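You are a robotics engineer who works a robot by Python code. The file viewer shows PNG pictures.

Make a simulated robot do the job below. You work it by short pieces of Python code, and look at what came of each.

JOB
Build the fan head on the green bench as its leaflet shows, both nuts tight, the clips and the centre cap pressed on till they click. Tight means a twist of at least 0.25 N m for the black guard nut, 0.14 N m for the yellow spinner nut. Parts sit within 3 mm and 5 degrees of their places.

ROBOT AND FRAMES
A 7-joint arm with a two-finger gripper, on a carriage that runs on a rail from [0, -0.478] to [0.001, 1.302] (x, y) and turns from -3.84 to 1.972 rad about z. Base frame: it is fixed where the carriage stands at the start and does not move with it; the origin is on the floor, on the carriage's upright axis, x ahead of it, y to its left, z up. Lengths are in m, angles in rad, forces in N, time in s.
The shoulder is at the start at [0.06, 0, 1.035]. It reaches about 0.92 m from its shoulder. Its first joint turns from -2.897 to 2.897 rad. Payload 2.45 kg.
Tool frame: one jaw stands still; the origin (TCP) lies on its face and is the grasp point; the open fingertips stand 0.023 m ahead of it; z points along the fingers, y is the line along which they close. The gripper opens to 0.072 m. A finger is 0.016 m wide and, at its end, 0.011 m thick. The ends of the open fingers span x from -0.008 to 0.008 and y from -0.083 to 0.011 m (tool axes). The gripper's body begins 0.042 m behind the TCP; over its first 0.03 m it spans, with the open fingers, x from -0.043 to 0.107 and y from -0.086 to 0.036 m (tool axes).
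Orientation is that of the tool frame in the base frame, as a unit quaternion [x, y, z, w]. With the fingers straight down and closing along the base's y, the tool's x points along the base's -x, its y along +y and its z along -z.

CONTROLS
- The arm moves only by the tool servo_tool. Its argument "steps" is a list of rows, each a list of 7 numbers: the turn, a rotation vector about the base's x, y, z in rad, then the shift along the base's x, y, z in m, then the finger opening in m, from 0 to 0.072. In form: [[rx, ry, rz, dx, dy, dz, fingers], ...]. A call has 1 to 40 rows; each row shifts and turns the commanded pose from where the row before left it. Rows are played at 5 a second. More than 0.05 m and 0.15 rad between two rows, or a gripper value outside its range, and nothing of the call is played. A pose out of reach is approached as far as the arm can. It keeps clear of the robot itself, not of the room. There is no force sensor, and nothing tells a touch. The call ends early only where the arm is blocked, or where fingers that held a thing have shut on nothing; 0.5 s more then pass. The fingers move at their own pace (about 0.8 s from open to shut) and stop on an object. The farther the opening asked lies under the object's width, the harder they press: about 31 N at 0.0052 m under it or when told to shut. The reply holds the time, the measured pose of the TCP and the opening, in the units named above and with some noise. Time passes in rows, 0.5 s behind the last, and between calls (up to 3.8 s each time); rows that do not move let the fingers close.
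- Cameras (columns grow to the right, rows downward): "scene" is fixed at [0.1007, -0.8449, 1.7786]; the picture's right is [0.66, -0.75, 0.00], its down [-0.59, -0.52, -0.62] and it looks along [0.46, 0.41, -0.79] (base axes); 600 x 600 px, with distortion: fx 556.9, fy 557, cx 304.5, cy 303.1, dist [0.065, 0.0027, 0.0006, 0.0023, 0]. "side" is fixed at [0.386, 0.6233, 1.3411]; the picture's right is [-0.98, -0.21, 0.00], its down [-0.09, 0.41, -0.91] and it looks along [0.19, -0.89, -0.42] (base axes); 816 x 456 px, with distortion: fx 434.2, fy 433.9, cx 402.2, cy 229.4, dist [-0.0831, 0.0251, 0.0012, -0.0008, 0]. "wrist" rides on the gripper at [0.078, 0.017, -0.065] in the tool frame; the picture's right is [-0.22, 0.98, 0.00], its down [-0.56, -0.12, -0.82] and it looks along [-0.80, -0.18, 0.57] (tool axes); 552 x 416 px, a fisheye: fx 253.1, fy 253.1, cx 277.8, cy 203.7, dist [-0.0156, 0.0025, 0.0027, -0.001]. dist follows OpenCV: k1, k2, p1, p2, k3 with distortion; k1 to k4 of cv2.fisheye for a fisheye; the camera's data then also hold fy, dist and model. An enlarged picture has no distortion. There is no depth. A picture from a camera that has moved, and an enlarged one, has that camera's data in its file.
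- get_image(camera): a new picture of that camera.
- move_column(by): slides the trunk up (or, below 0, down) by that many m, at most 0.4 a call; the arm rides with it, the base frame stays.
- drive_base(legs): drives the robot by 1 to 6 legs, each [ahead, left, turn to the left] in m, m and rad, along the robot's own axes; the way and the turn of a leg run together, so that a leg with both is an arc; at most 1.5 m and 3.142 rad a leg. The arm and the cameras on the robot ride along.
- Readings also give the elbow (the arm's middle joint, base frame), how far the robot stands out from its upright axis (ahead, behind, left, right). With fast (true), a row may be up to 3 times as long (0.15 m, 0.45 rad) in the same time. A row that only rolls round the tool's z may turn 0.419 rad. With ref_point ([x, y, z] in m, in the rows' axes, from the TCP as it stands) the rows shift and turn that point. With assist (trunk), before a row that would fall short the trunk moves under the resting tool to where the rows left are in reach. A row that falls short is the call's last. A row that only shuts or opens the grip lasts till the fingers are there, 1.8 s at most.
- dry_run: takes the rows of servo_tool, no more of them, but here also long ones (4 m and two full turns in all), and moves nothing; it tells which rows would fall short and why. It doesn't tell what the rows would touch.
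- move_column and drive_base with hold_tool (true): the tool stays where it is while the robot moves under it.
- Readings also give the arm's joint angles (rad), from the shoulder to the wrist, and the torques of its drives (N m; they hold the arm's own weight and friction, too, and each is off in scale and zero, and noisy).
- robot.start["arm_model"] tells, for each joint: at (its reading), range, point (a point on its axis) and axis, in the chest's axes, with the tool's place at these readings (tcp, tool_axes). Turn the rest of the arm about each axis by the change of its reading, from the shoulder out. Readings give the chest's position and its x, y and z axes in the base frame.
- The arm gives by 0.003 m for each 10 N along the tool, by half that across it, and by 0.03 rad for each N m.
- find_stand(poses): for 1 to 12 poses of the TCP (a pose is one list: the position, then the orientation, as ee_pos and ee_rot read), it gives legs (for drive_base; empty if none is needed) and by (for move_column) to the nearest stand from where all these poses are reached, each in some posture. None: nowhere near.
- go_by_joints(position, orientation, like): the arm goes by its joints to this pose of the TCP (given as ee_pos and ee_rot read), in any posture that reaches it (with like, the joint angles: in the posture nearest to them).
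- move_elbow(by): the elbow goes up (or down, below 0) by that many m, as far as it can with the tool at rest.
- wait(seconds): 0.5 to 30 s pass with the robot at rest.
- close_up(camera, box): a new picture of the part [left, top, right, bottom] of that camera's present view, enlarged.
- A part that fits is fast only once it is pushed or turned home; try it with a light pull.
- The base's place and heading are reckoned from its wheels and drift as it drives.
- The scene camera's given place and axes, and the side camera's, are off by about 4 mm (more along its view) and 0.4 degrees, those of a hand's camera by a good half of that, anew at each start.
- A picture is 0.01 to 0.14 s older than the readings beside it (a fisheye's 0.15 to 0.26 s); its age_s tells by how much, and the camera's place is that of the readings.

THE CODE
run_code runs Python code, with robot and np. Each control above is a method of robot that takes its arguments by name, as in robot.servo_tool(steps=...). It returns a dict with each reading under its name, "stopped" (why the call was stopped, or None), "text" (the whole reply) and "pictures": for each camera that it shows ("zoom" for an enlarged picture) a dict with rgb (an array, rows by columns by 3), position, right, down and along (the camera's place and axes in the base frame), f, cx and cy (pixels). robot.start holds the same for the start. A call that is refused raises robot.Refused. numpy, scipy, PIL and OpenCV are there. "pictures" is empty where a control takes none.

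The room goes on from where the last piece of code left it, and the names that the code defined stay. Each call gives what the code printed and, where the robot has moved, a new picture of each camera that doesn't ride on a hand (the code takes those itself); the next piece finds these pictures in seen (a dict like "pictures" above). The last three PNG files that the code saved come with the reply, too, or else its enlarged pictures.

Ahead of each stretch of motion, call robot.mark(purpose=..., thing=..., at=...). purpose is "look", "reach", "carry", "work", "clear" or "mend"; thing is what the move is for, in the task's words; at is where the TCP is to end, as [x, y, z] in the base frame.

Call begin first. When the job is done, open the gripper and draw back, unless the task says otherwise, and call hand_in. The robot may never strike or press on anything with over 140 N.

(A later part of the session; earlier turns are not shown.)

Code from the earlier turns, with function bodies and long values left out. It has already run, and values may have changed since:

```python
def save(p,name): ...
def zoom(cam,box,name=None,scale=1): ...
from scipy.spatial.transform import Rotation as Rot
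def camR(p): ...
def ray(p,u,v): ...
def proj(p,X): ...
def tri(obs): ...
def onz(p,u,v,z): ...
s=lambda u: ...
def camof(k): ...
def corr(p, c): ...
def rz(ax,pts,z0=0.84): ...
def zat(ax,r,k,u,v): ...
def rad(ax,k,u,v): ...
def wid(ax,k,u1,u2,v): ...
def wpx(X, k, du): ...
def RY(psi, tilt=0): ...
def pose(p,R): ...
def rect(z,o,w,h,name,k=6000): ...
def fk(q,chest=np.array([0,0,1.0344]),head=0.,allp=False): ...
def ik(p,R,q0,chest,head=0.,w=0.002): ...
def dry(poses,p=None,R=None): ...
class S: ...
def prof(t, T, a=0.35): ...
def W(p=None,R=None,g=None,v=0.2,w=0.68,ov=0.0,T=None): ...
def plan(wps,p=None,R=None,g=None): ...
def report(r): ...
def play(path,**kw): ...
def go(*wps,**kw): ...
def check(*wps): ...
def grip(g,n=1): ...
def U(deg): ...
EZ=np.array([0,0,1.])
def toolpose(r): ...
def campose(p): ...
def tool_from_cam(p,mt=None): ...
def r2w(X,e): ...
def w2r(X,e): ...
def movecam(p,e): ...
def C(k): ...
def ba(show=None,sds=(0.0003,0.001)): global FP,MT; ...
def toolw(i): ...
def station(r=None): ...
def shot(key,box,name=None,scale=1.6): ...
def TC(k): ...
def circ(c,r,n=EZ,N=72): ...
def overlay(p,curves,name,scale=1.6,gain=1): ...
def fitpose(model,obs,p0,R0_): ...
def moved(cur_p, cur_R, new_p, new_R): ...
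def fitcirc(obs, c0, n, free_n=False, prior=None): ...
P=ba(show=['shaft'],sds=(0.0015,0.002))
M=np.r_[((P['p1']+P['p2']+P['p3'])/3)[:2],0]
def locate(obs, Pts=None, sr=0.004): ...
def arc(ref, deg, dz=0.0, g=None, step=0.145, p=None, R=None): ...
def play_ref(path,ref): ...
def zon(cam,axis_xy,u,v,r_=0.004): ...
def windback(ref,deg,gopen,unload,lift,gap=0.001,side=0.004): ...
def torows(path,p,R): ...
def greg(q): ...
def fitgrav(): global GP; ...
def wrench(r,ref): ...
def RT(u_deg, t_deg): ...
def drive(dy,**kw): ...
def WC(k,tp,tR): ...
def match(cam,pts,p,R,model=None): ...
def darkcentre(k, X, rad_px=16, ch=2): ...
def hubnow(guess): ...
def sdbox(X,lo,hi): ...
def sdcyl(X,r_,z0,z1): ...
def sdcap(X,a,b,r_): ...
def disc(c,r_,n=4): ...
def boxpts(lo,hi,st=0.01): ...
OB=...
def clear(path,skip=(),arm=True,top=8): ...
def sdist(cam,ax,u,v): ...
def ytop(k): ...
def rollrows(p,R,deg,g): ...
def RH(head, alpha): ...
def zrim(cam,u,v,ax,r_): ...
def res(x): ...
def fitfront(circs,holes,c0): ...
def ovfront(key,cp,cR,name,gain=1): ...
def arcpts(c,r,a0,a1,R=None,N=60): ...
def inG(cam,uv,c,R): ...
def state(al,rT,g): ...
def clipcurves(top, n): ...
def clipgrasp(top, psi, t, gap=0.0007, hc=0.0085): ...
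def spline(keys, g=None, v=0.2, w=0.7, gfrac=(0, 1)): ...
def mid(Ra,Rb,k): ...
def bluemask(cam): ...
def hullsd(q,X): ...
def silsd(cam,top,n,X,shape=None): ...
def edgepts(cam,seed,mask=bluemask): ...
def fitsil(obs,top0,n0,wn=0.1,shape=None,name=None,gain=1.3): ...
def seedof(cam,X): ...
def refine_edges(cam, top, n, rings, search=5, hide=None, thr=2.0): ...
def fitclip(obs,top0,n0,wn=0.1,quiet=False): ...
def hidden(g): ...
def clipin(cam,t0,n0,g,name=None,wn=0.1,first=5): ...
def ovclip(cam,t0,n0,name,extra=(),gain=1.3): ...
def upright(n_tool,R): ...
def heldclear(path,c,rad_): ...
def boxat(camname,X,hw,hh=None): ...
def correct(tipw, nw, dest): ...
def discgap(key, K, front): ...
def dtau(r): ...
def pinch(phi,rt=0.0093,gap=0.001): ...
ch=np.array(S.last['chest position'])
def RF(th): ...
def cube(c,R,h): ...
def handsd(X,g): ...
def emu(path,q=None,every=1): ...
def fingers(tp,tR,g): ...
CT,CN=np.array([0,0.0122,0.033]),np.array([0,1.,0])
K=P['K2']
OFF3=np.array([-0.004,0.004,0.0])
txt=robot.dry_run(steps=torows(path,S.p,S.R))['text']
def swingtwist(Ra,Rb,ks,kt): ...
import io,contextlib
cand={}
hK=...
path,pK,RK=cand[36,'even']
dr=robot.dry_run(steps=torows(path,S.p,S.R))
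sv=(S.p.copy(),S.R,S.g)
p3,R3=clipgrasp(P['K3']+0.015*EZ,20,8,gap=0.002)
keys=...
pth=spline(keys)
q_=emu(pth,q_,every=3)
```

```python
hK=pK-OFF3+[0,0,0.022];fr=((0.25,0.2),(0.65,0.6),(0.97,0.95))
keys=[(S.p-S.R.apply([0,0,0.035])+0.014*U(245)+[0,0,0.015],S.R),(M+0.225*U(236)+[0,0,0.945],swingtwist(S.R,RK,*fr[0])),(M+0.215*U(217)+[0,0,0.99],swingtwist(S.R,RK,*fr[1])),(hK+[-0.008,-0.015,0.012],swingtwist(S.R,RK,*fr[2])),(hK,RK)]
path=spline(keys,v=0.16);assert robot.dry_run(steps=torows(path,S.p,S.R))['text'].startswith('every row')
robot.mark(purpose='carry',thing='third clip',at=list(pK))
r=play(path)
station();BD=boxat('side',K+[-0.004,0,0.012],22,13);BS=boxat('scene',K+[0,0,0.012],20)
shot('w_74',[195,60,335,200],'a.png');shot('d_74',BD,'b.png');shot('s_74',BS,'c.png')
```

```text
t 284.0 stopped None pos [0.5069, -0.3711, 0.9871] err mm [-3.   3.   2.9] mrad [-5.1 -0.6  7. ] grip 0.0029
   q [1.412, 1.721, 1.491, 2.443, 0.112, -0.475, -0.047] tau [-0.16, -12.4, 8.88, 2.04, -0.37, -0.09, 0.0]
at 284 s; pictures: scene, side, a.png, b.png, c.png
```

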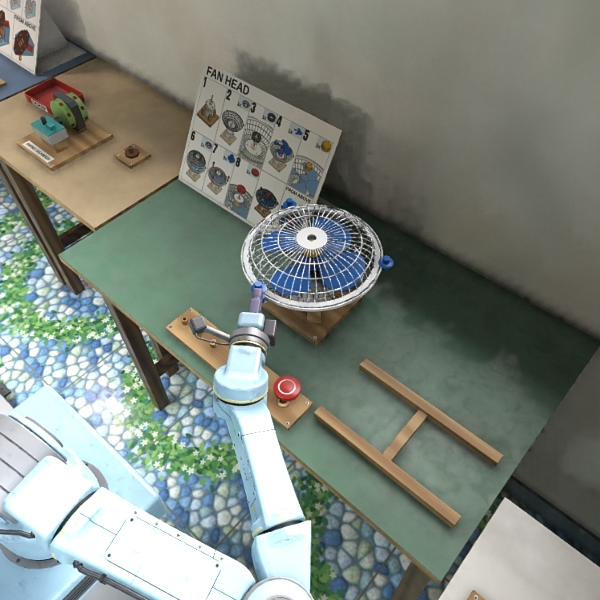

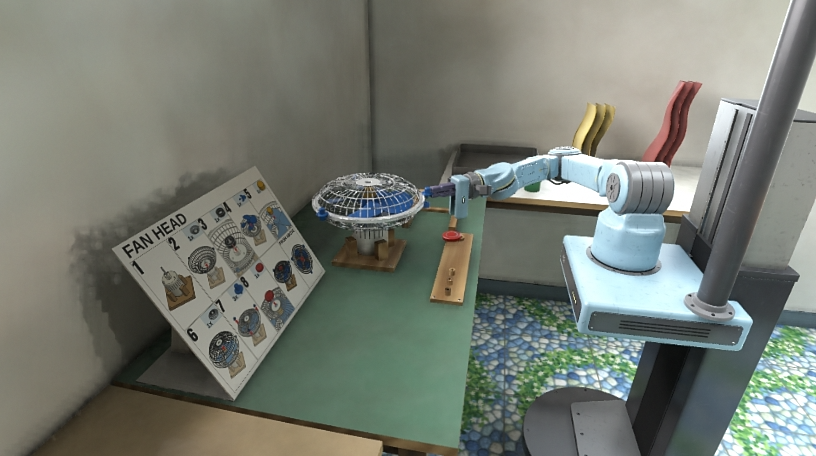

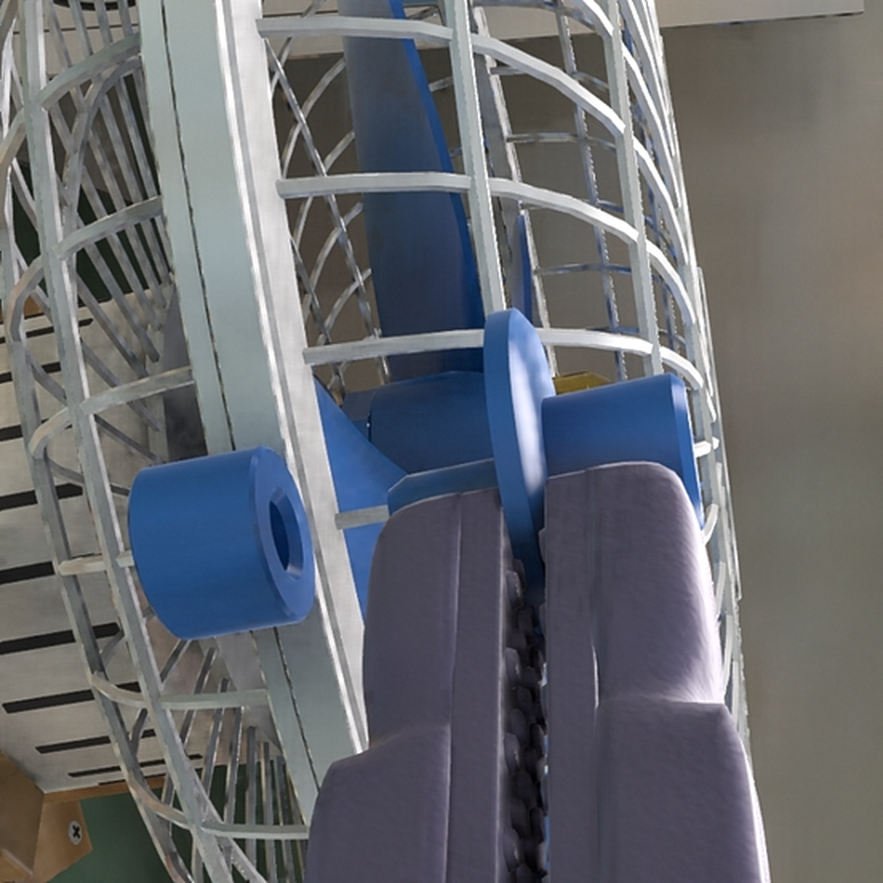

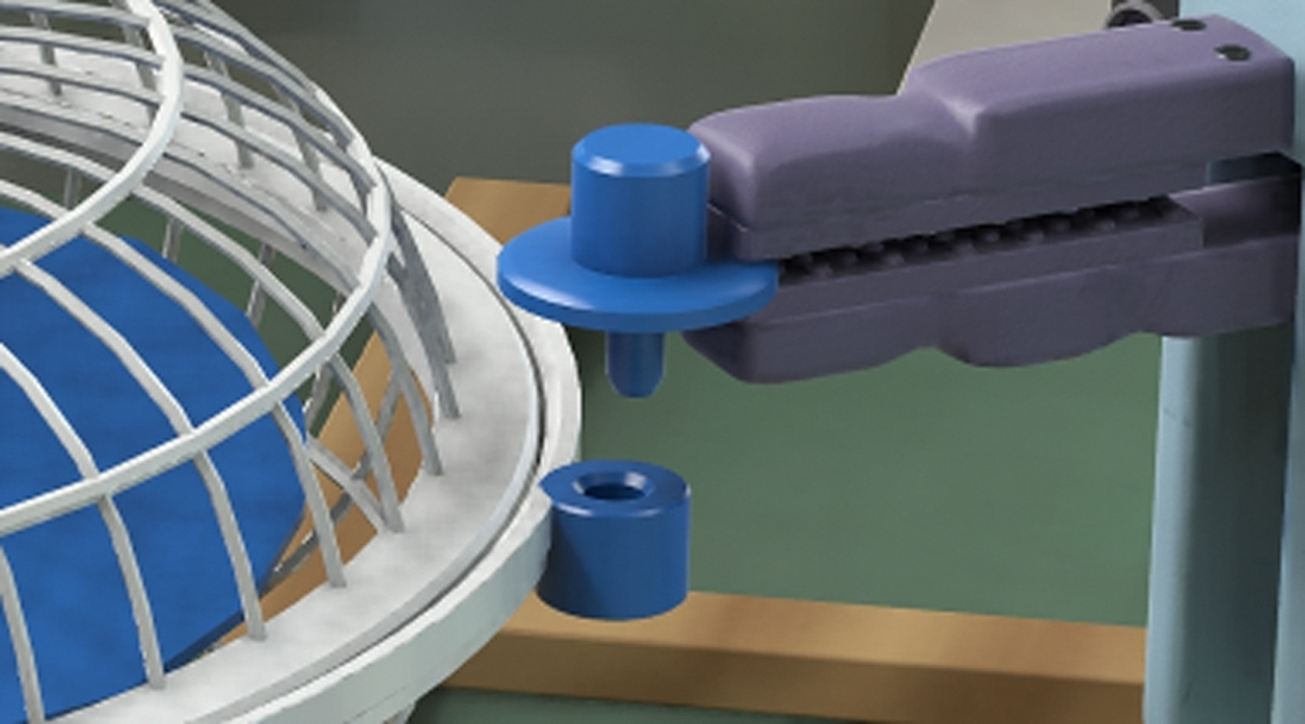

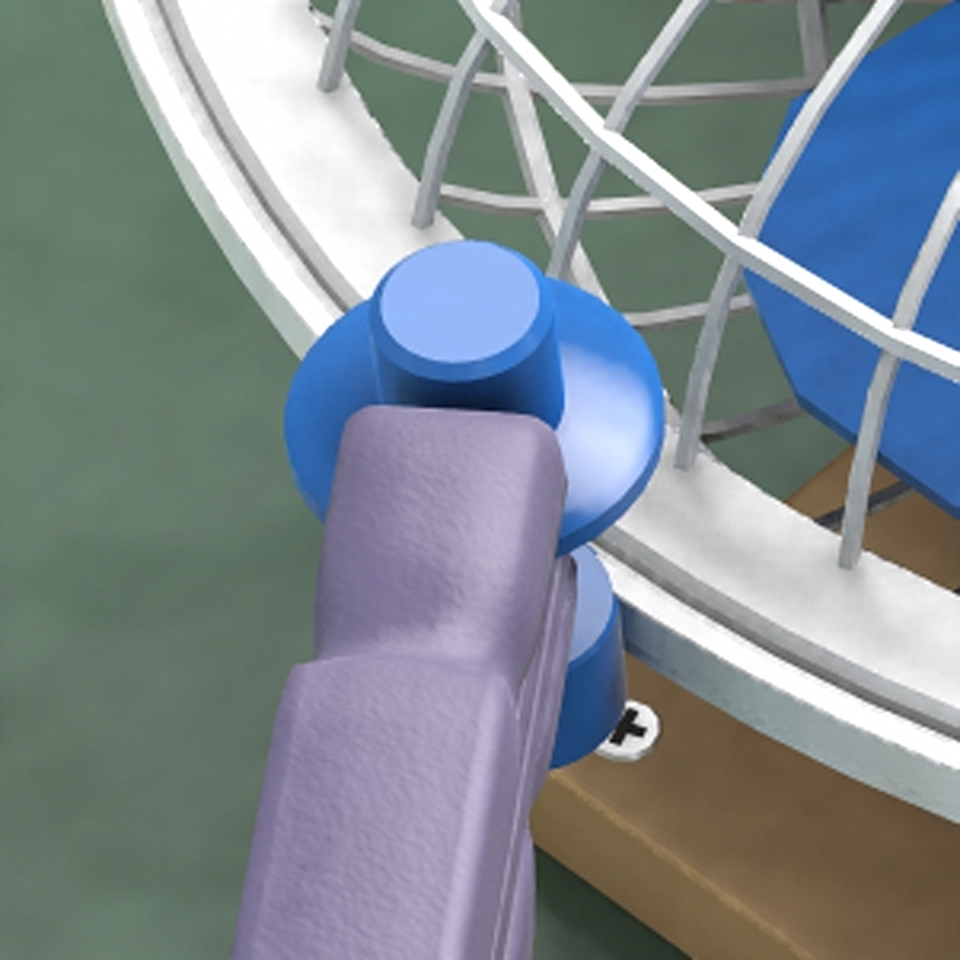

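```python
cs,cd,cw=C('s_74'),C('d_74'),TC('w_74');tp,tR=toolpose(S.last)
print('socket in scene',seedof(cs,K)-0.5,'in side',seedof(cd,K)-0.5)
tw,nw=fitclip([(cs,0,0,[(460,301)]),(cd,0,0,[(641,145)]),(cd,0.013,0.0145,[(497,266),(638,316),(778,270)]),(cd,0.015,0.0145,[(638,333)]),(cd,0.0275,0,[(634,392)]),(cs,0.013,0.0145,[(285,420),(664,405)])],K+[0,0,0.037],EZ,wn=5);print(tw,nw,'tip-socket',tw-0.0275*nw-K,'disc',tw-0.015*nw-K, tR.apply(CN))
nz=tR.inv().apply(EZ);kt=CT+tR.inv().apply(K-tw)
ovclip(cd,tw,nw,'a.png',[circ(K,0.008),circ(K,0.00435)],gain=1);ovclip(cs,tw,nw,'b.png',[circ(K,0.008),circ(K-[0,0,0.0115],0.008)],gain=1);ovclip(cw,CT,CN,'c.png',[circ(kt,0.008,nz),circ(kt,0.00435,nz)],gain=1)
```

```text
socket in scene [512.0055 600.4312] in side [615.7641 485.5404]
  n 12 median 0.16 inl 0.92
[ 0.5309 -0.3504  0.9968] [-0.0037  0.0199  0.9998] tip-socket [-0.0016 -0.0002  0.0102] disc [-0.0016  0.      0.0227] [-0.0006  0.0051  1.    ]
at 284 s; pictures: a.png, b.png, c.png
```

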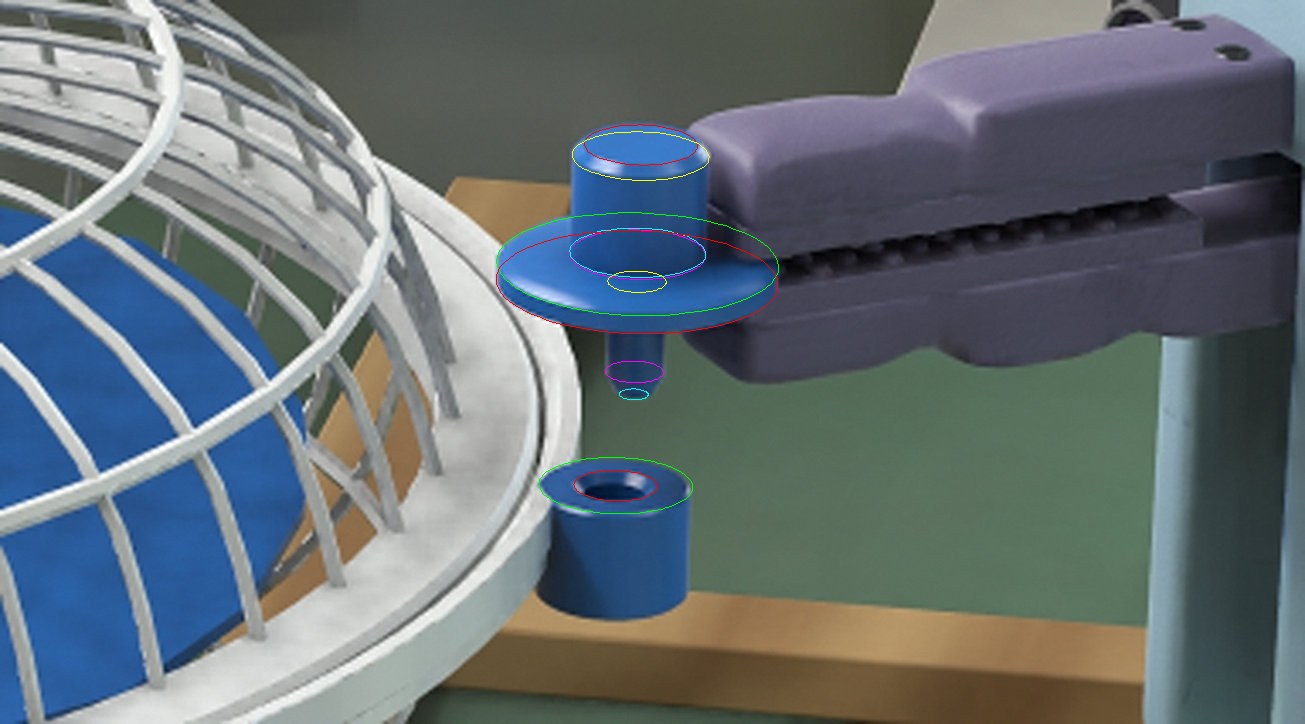

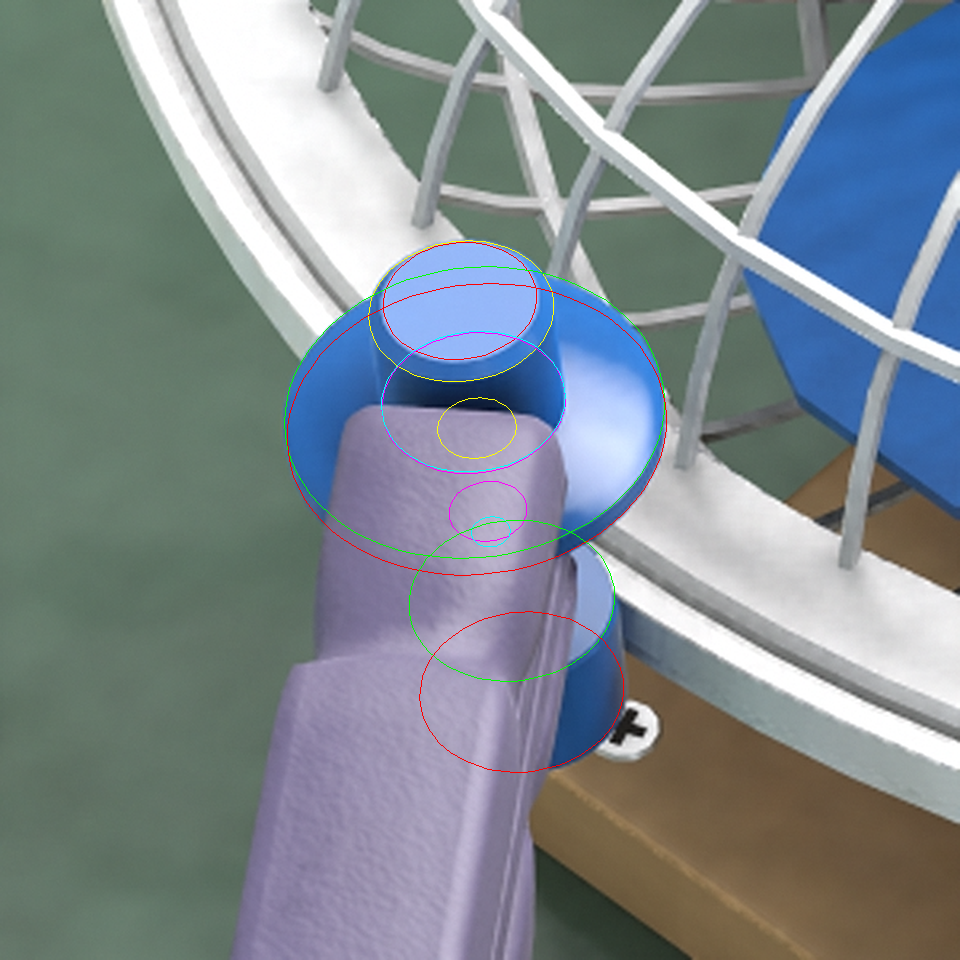

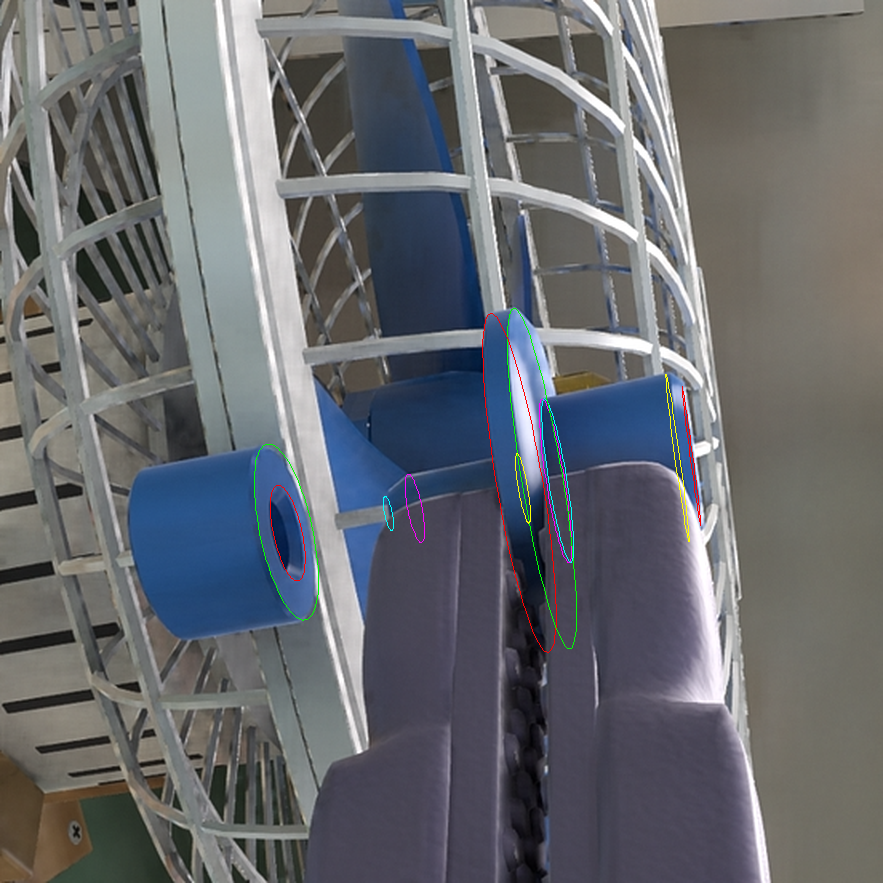

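```python
ref=S.last
p_=S.p+[0.0016,0,-0.007]
r=go(W(p_,v=0.015),W(p_-[0,0,0.0055],v=0.015,ov=0.35));d=dtau(r)
def clipworld(keys,t0,n0=EZ,names=('a.png','b.png'),tl=None,wn=10):
    # clip pose from fixed cameras; fingers masked
    tp,tR=toolpose(S.last);h_=hidden(S.last['grip_width'])
    for se in (7,4,2):
        tt=t0-tR.apply(CT);hide=lambda o,X:h_(tR.inv().apply(X+(o-X)*0.12-tt),tR.inv().apply(X-tt))
        obs=sum([refine_edges(C(k),t0,n0,[(0,0.006,-2),(0.001,0.007,0.3),(0.013,0.0145,-0.5),(0.015,0.0145,0.3)],se,hide if tl is None else None) for k in keys],[]);t0,n0=fitclip(obs,t0,n0,wn,quiet=se>2)
    for k,nm in zip(keys,names): ovclip(C(k),t0,n0,nm,gain=1)
    return t0,n0
station();shot('w_75',[195,60,335,200],'c.png');shot('d_75',BD);shot('s_75',BS)
tw,nw=clipworld(['d_75','s_75'],K+[0,0,0.0377-0.0125]);print('disc-socket',tw-0.015*nw-K,nw)
```

```text
t 285.6 stopped None pos [0.5092, -0.3706, 0.9744] err mm [-2.3  3.5  2.7] mrad [-5.1 -0.6  7. ] grip 0.0029
   q [1.41, 1.751, 1.464, 2.431, 0.084, -0.466, -0.063] tau [-0.55, -11.67, 8.28, 2.15, -0.48, -0.02, -0.03]
dtau [-0.39  0.73 -0.6   0.11 -0.11  0.07 -0.03]
  n 364 median 0.24 inl 0.97
disc-socket [-0.0005  0.0006  0.0104] [0.0033 0.0186 0.9998]
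at 286 s; pictures: scene, side, c.png, a.png, b.png
```

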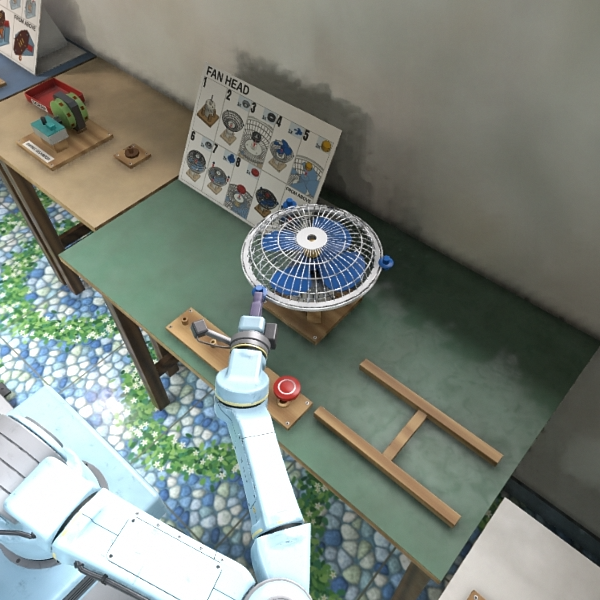

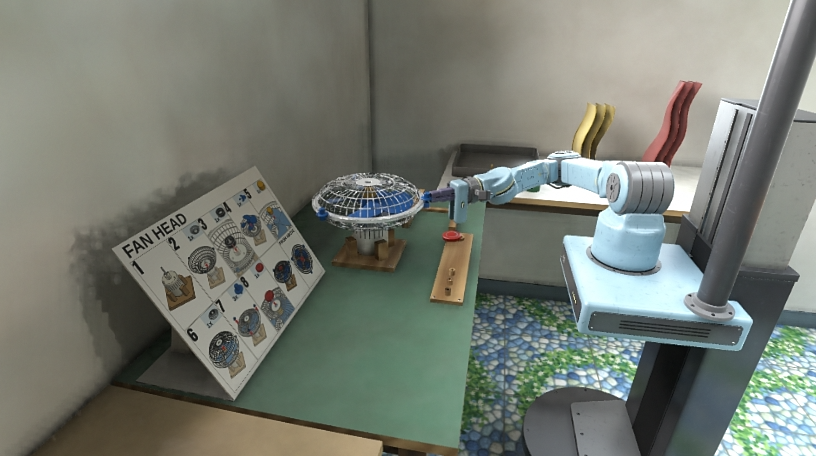

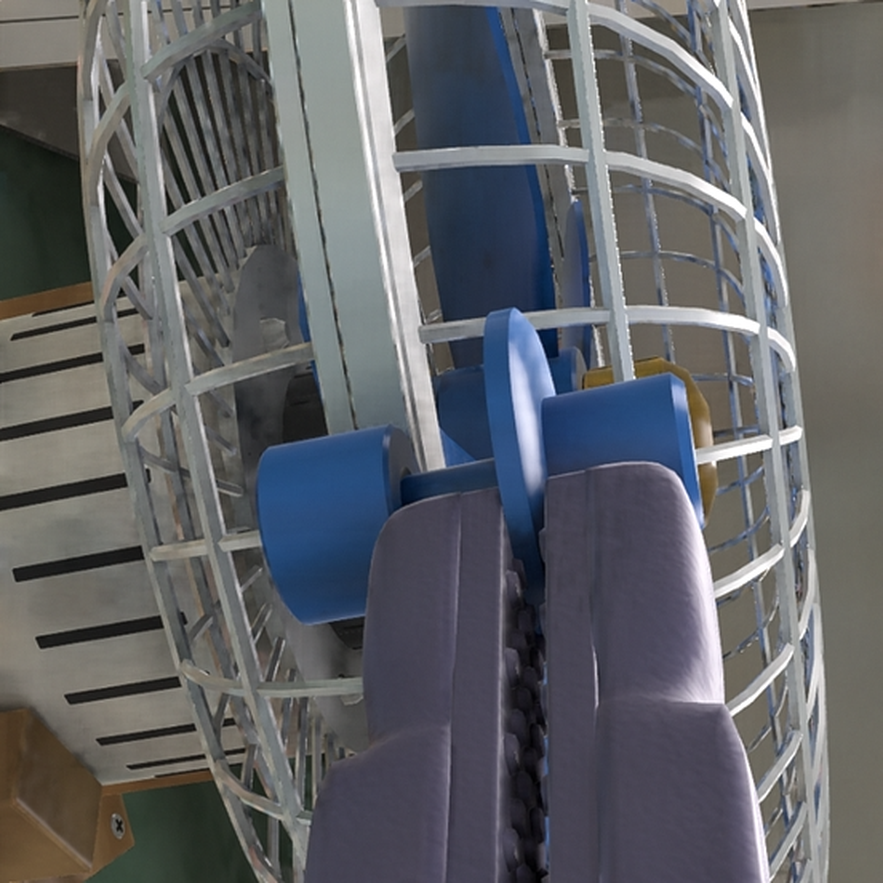

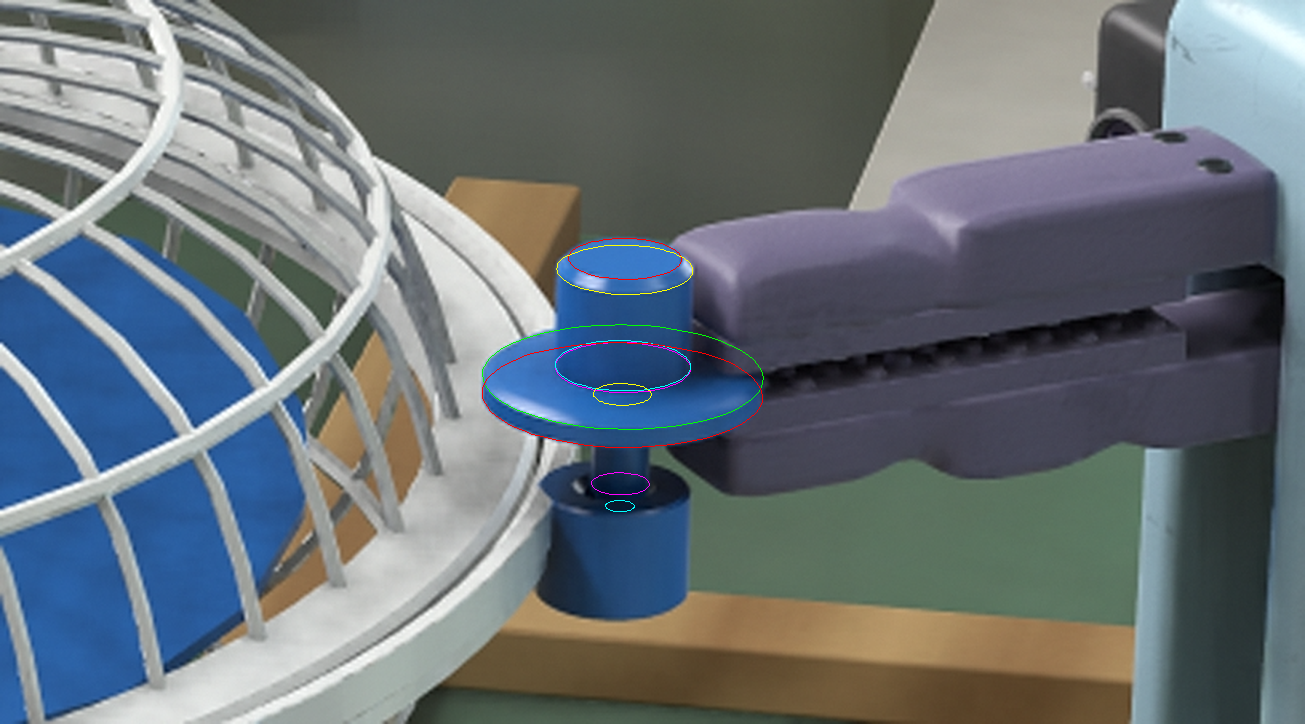

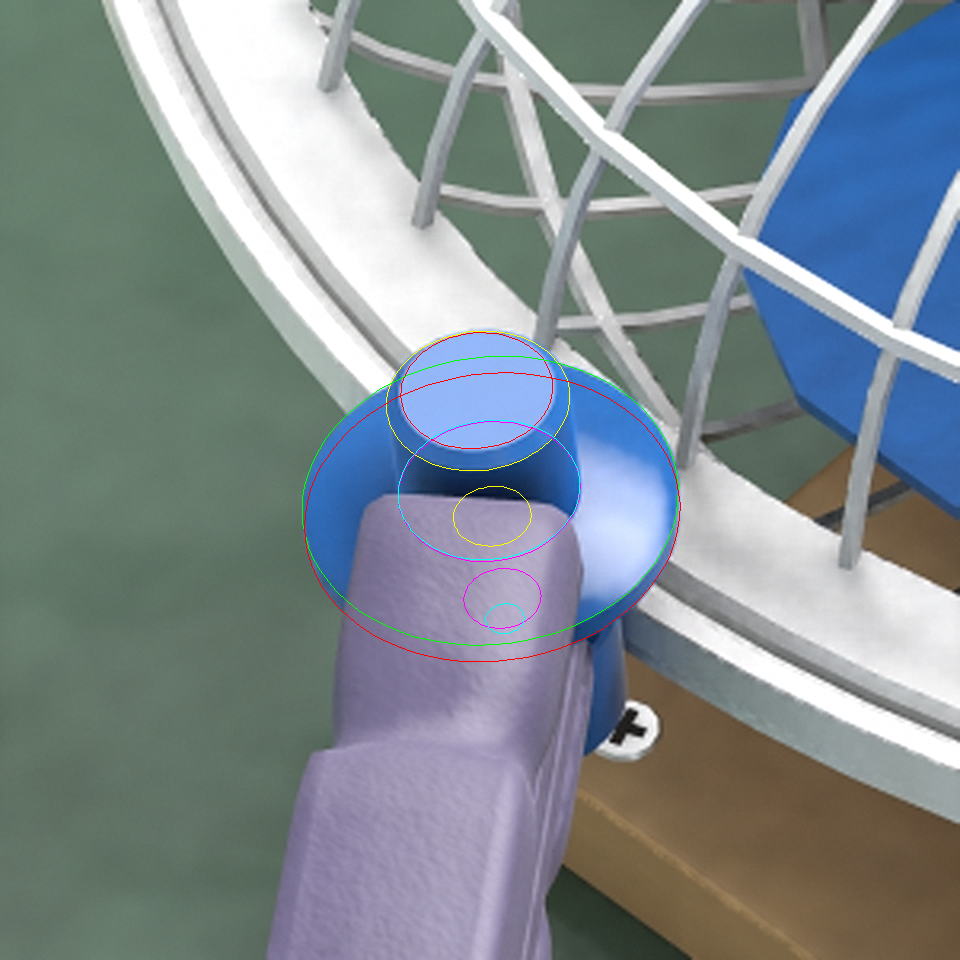

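```python
ref=S.last
r=go(W(S.p+[0.0006,-0.0005,-0.0078],v=0.015));d=dtau(r)
station();shot('d_76',BD);shot('s_76',BS)
tw,nw=clipworld(['d_76','s_76'],K+[0,0,0.015+0.0026]);print('disc-socket',tw-0.015*nw-K,nw)
```

```text
t 287.0 stopped None pos [0.5086, -0.3704, 0.9658] err mm [-3.5  4.2  1.9] mrad [-7.6 -2.5  6.3] grip 0.0029
   q [1.415, 1.768, 1.449, 2.426, 0.065, -0.456, -0.075] tau [-0.1, -11.99, 8.42, 2.35, -0.47, 0.12, -0.1]
dtau [ 0.45 -0.32  0.14  0.2   0.01  0.14 -0.07]
  n 369 median 0.24 inl 0.95
disc-socket [0.0001 0.0003 0.0025] [0.0034 0.0187 0.9998]
at 287 s; pictures: scene, side, a.png, b.png
```

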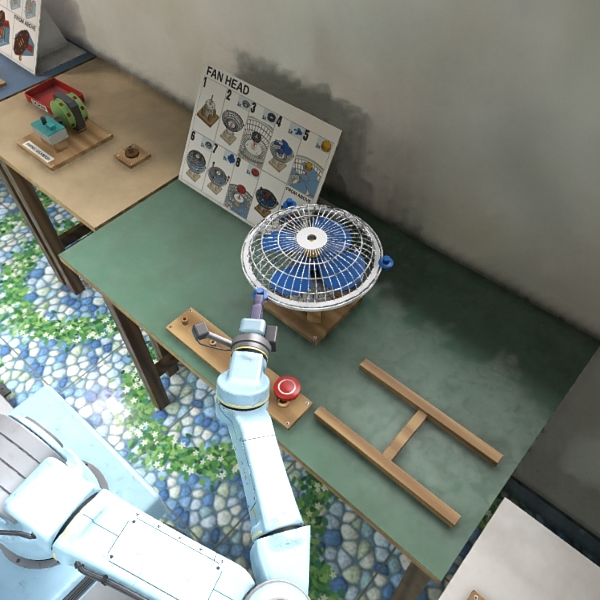

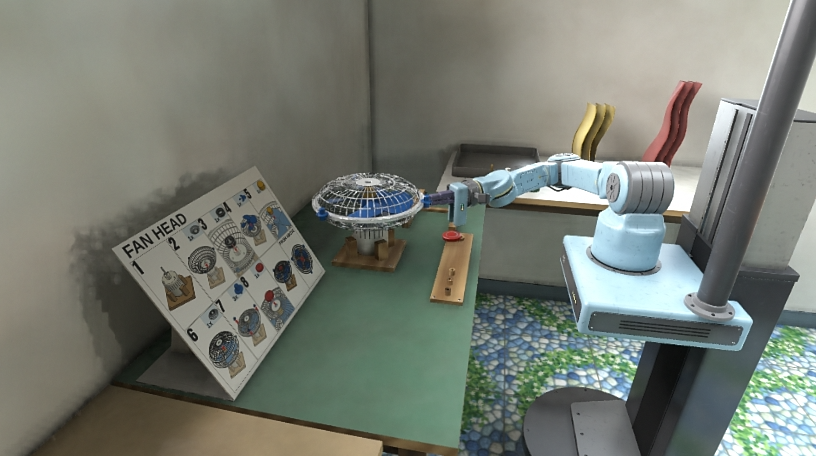

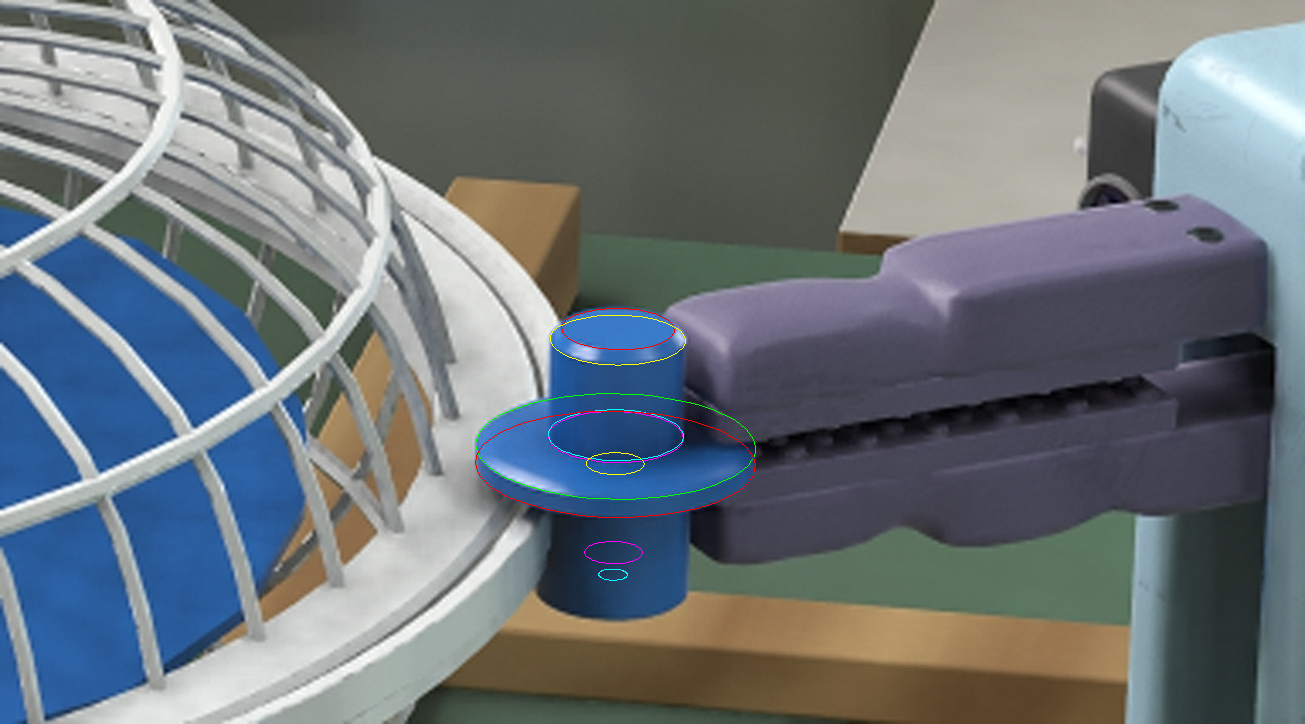

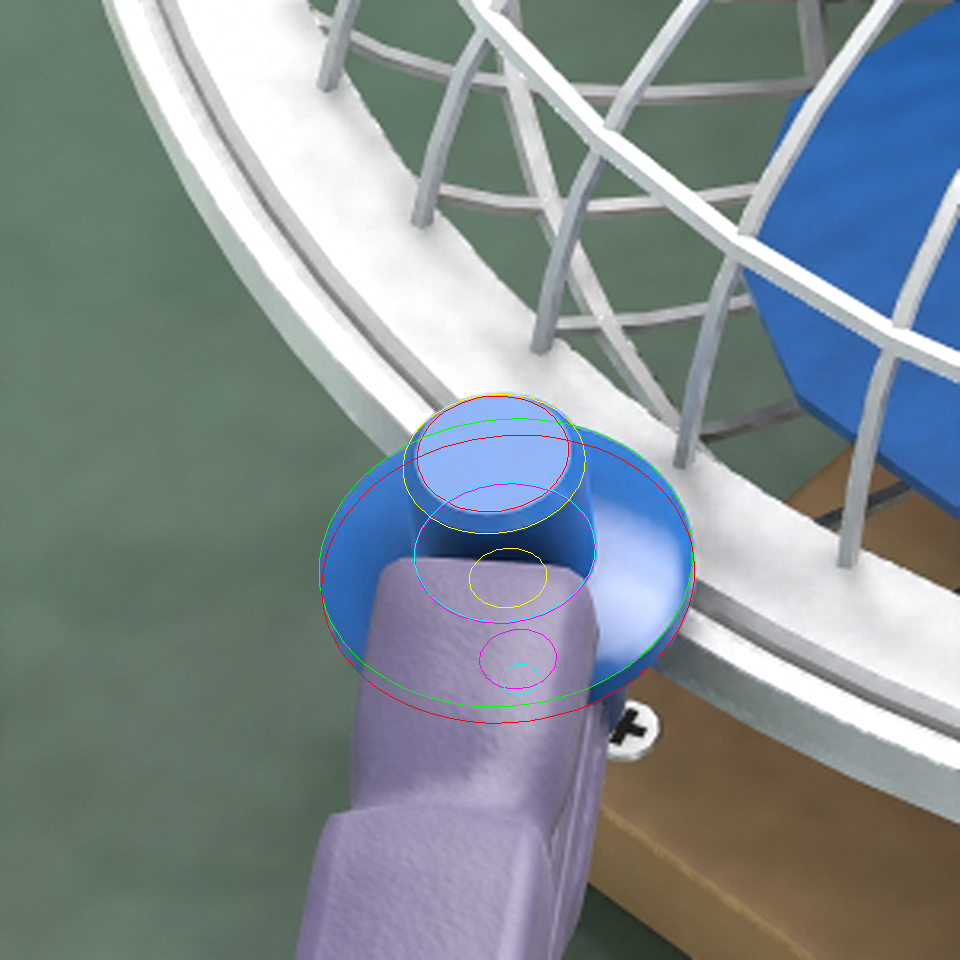

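```python
def force(r,ref,pt):
    # force on the hand from the change of torques
    q=np.array(r['joint angles']);pos,Rt,pts,axs=fk(q,allp=True);c=pos+Rt@pt
    J=np.array([np.cross(a,c-p) for a,p in zip(axs,pts)]);d=np.array(r['joint torques'])-ref['joint torques'];w=np.array([1,1,1,1,3,3,3.])
    F=-np.linalg.lstsq(J*w[:,None],d*w,rcond=None)[0];print('dtau',np.round(d,2),'force N',np.round(F,1));return F
ref=S.last;x_,y_=S.p[:2];zfree=S.p[2]-0.0023
robot.mark(purpose='work',thing='third clip',at=list(pK))
r=go(W([x_,y_,zfree-0.003],v=0.012));F=force(r,ref,CT-0.015*CN)
station();shot('d_77',BD);shot('s_77',BS)
tw,nw=clipworld(['d_77','s_77'],K+[0,0,0.015+0.0002]);print('disc-socket',tw-0.015*nw-K,nw)
```

```text
t 288.3 stopped None pos [0.5081, -0.3718, 0.9627] err mm [-4.   2.8  4.1] mrad [ -0.1 -12.6   6.3] grip 0.003
   q [1.419, 1.785, 1.445, 2.421, 0.051, -0.447, -0.08] tau [0.21, -11.12, 4.3, 1.4, 0.11, 0.04, -0.17]
dtau [ 0.31  0.87 -4.12 -0.95  0.58 -0.08 -0.07] force N [1.1 0.6 8.6]
  n 359 median 0.24 inl 0.98
disc-socket [ 0.0001 -0.0001  0.0001] [-0.0028  0.0037  1.    ]
at 288 s; pictures: scene, side, a.png, b.png
```

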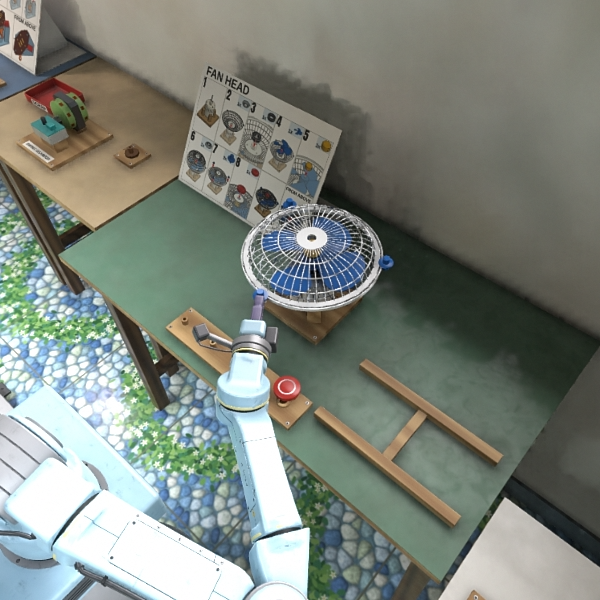

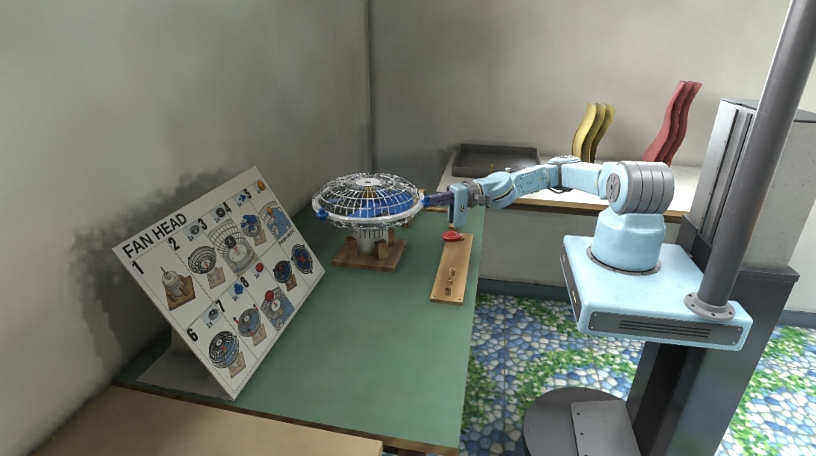

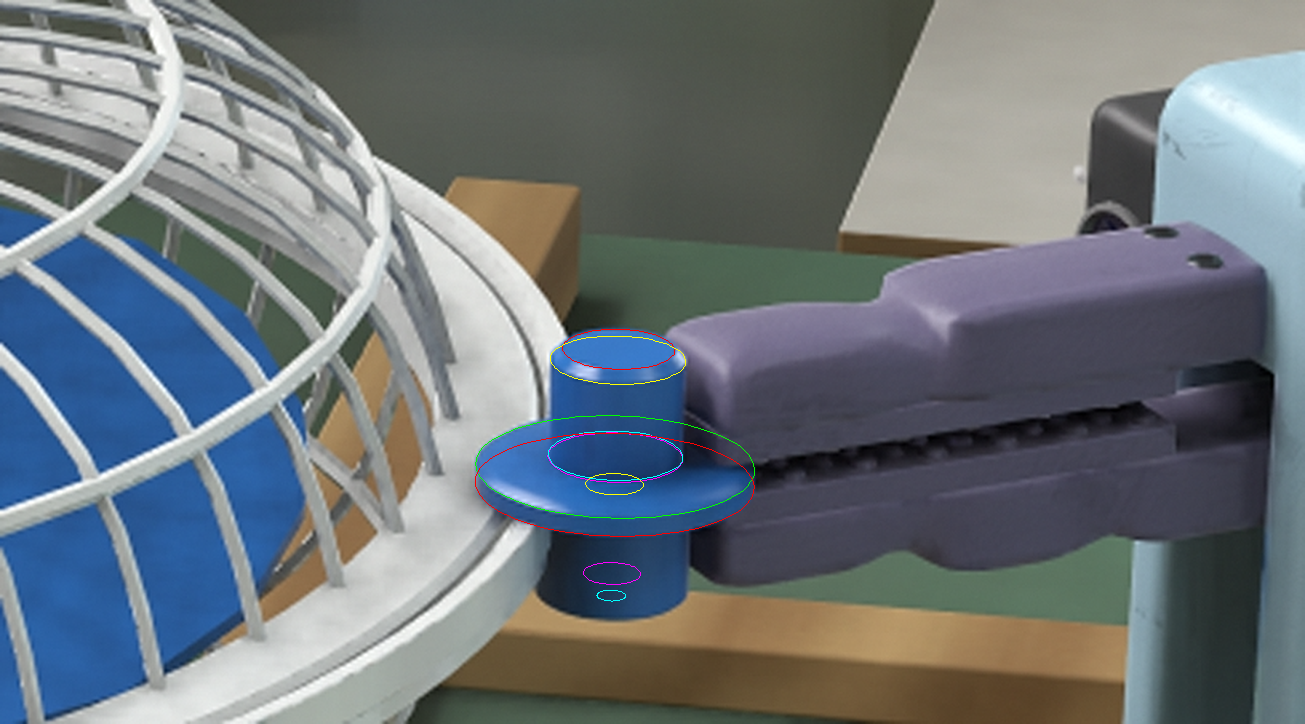

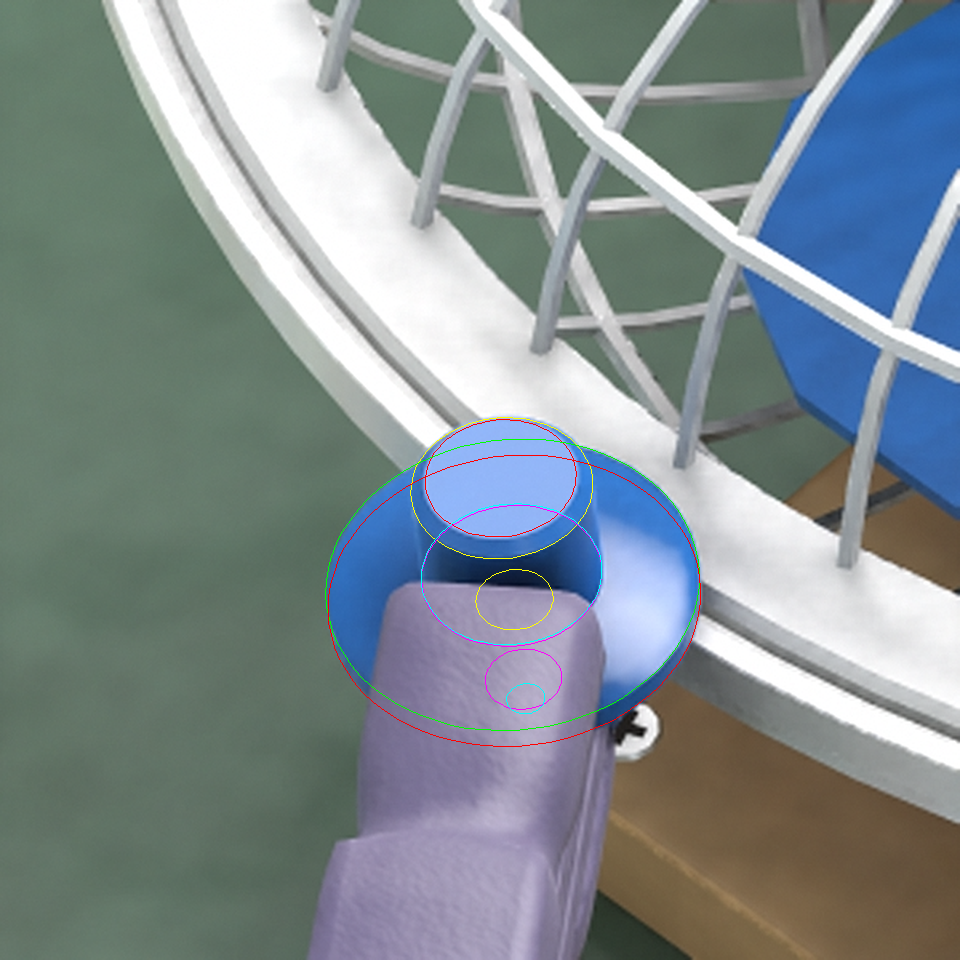

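```python
r=go(W([x_,y_,zfree+0.0014],v=0.012));F=force(r,ref,CT-0.015*CN)
station();shot('d_78',BD);shot('s_78',BS)
tw,nw=clipworld(['d_78','s_78'],K+[0,0,0.015+0.0002]);print('disc-socket',tw-0.015*nw-K,nw)
```

```text
t 289.2 stopped None pos [0.5082, -0.3718, 0.9632] err mm [-3.9  2.8  0.2] mrad [-5.1 -0.6  9.5] grip 0.003
   q [1.417, 1.77, 1.445, 2.424, 0.063, -0.452, -0.075] tau [-0.43, -12.63, 9.87, 2.75, -0.66, -0.15, -0.09]
dtau [-0.33 -0.64  1.45  0.4  -0.19 -0.27  0.01] force N [-1.5 -0.3 -3.1]
  n 362 median 0.24 inl 0.96
disc-socket [ 0.0002 -0.0001  0.0001] [0.0037 0.007  1.    ]
at 289 s; pictures: scene, side, a.png, b.png
```

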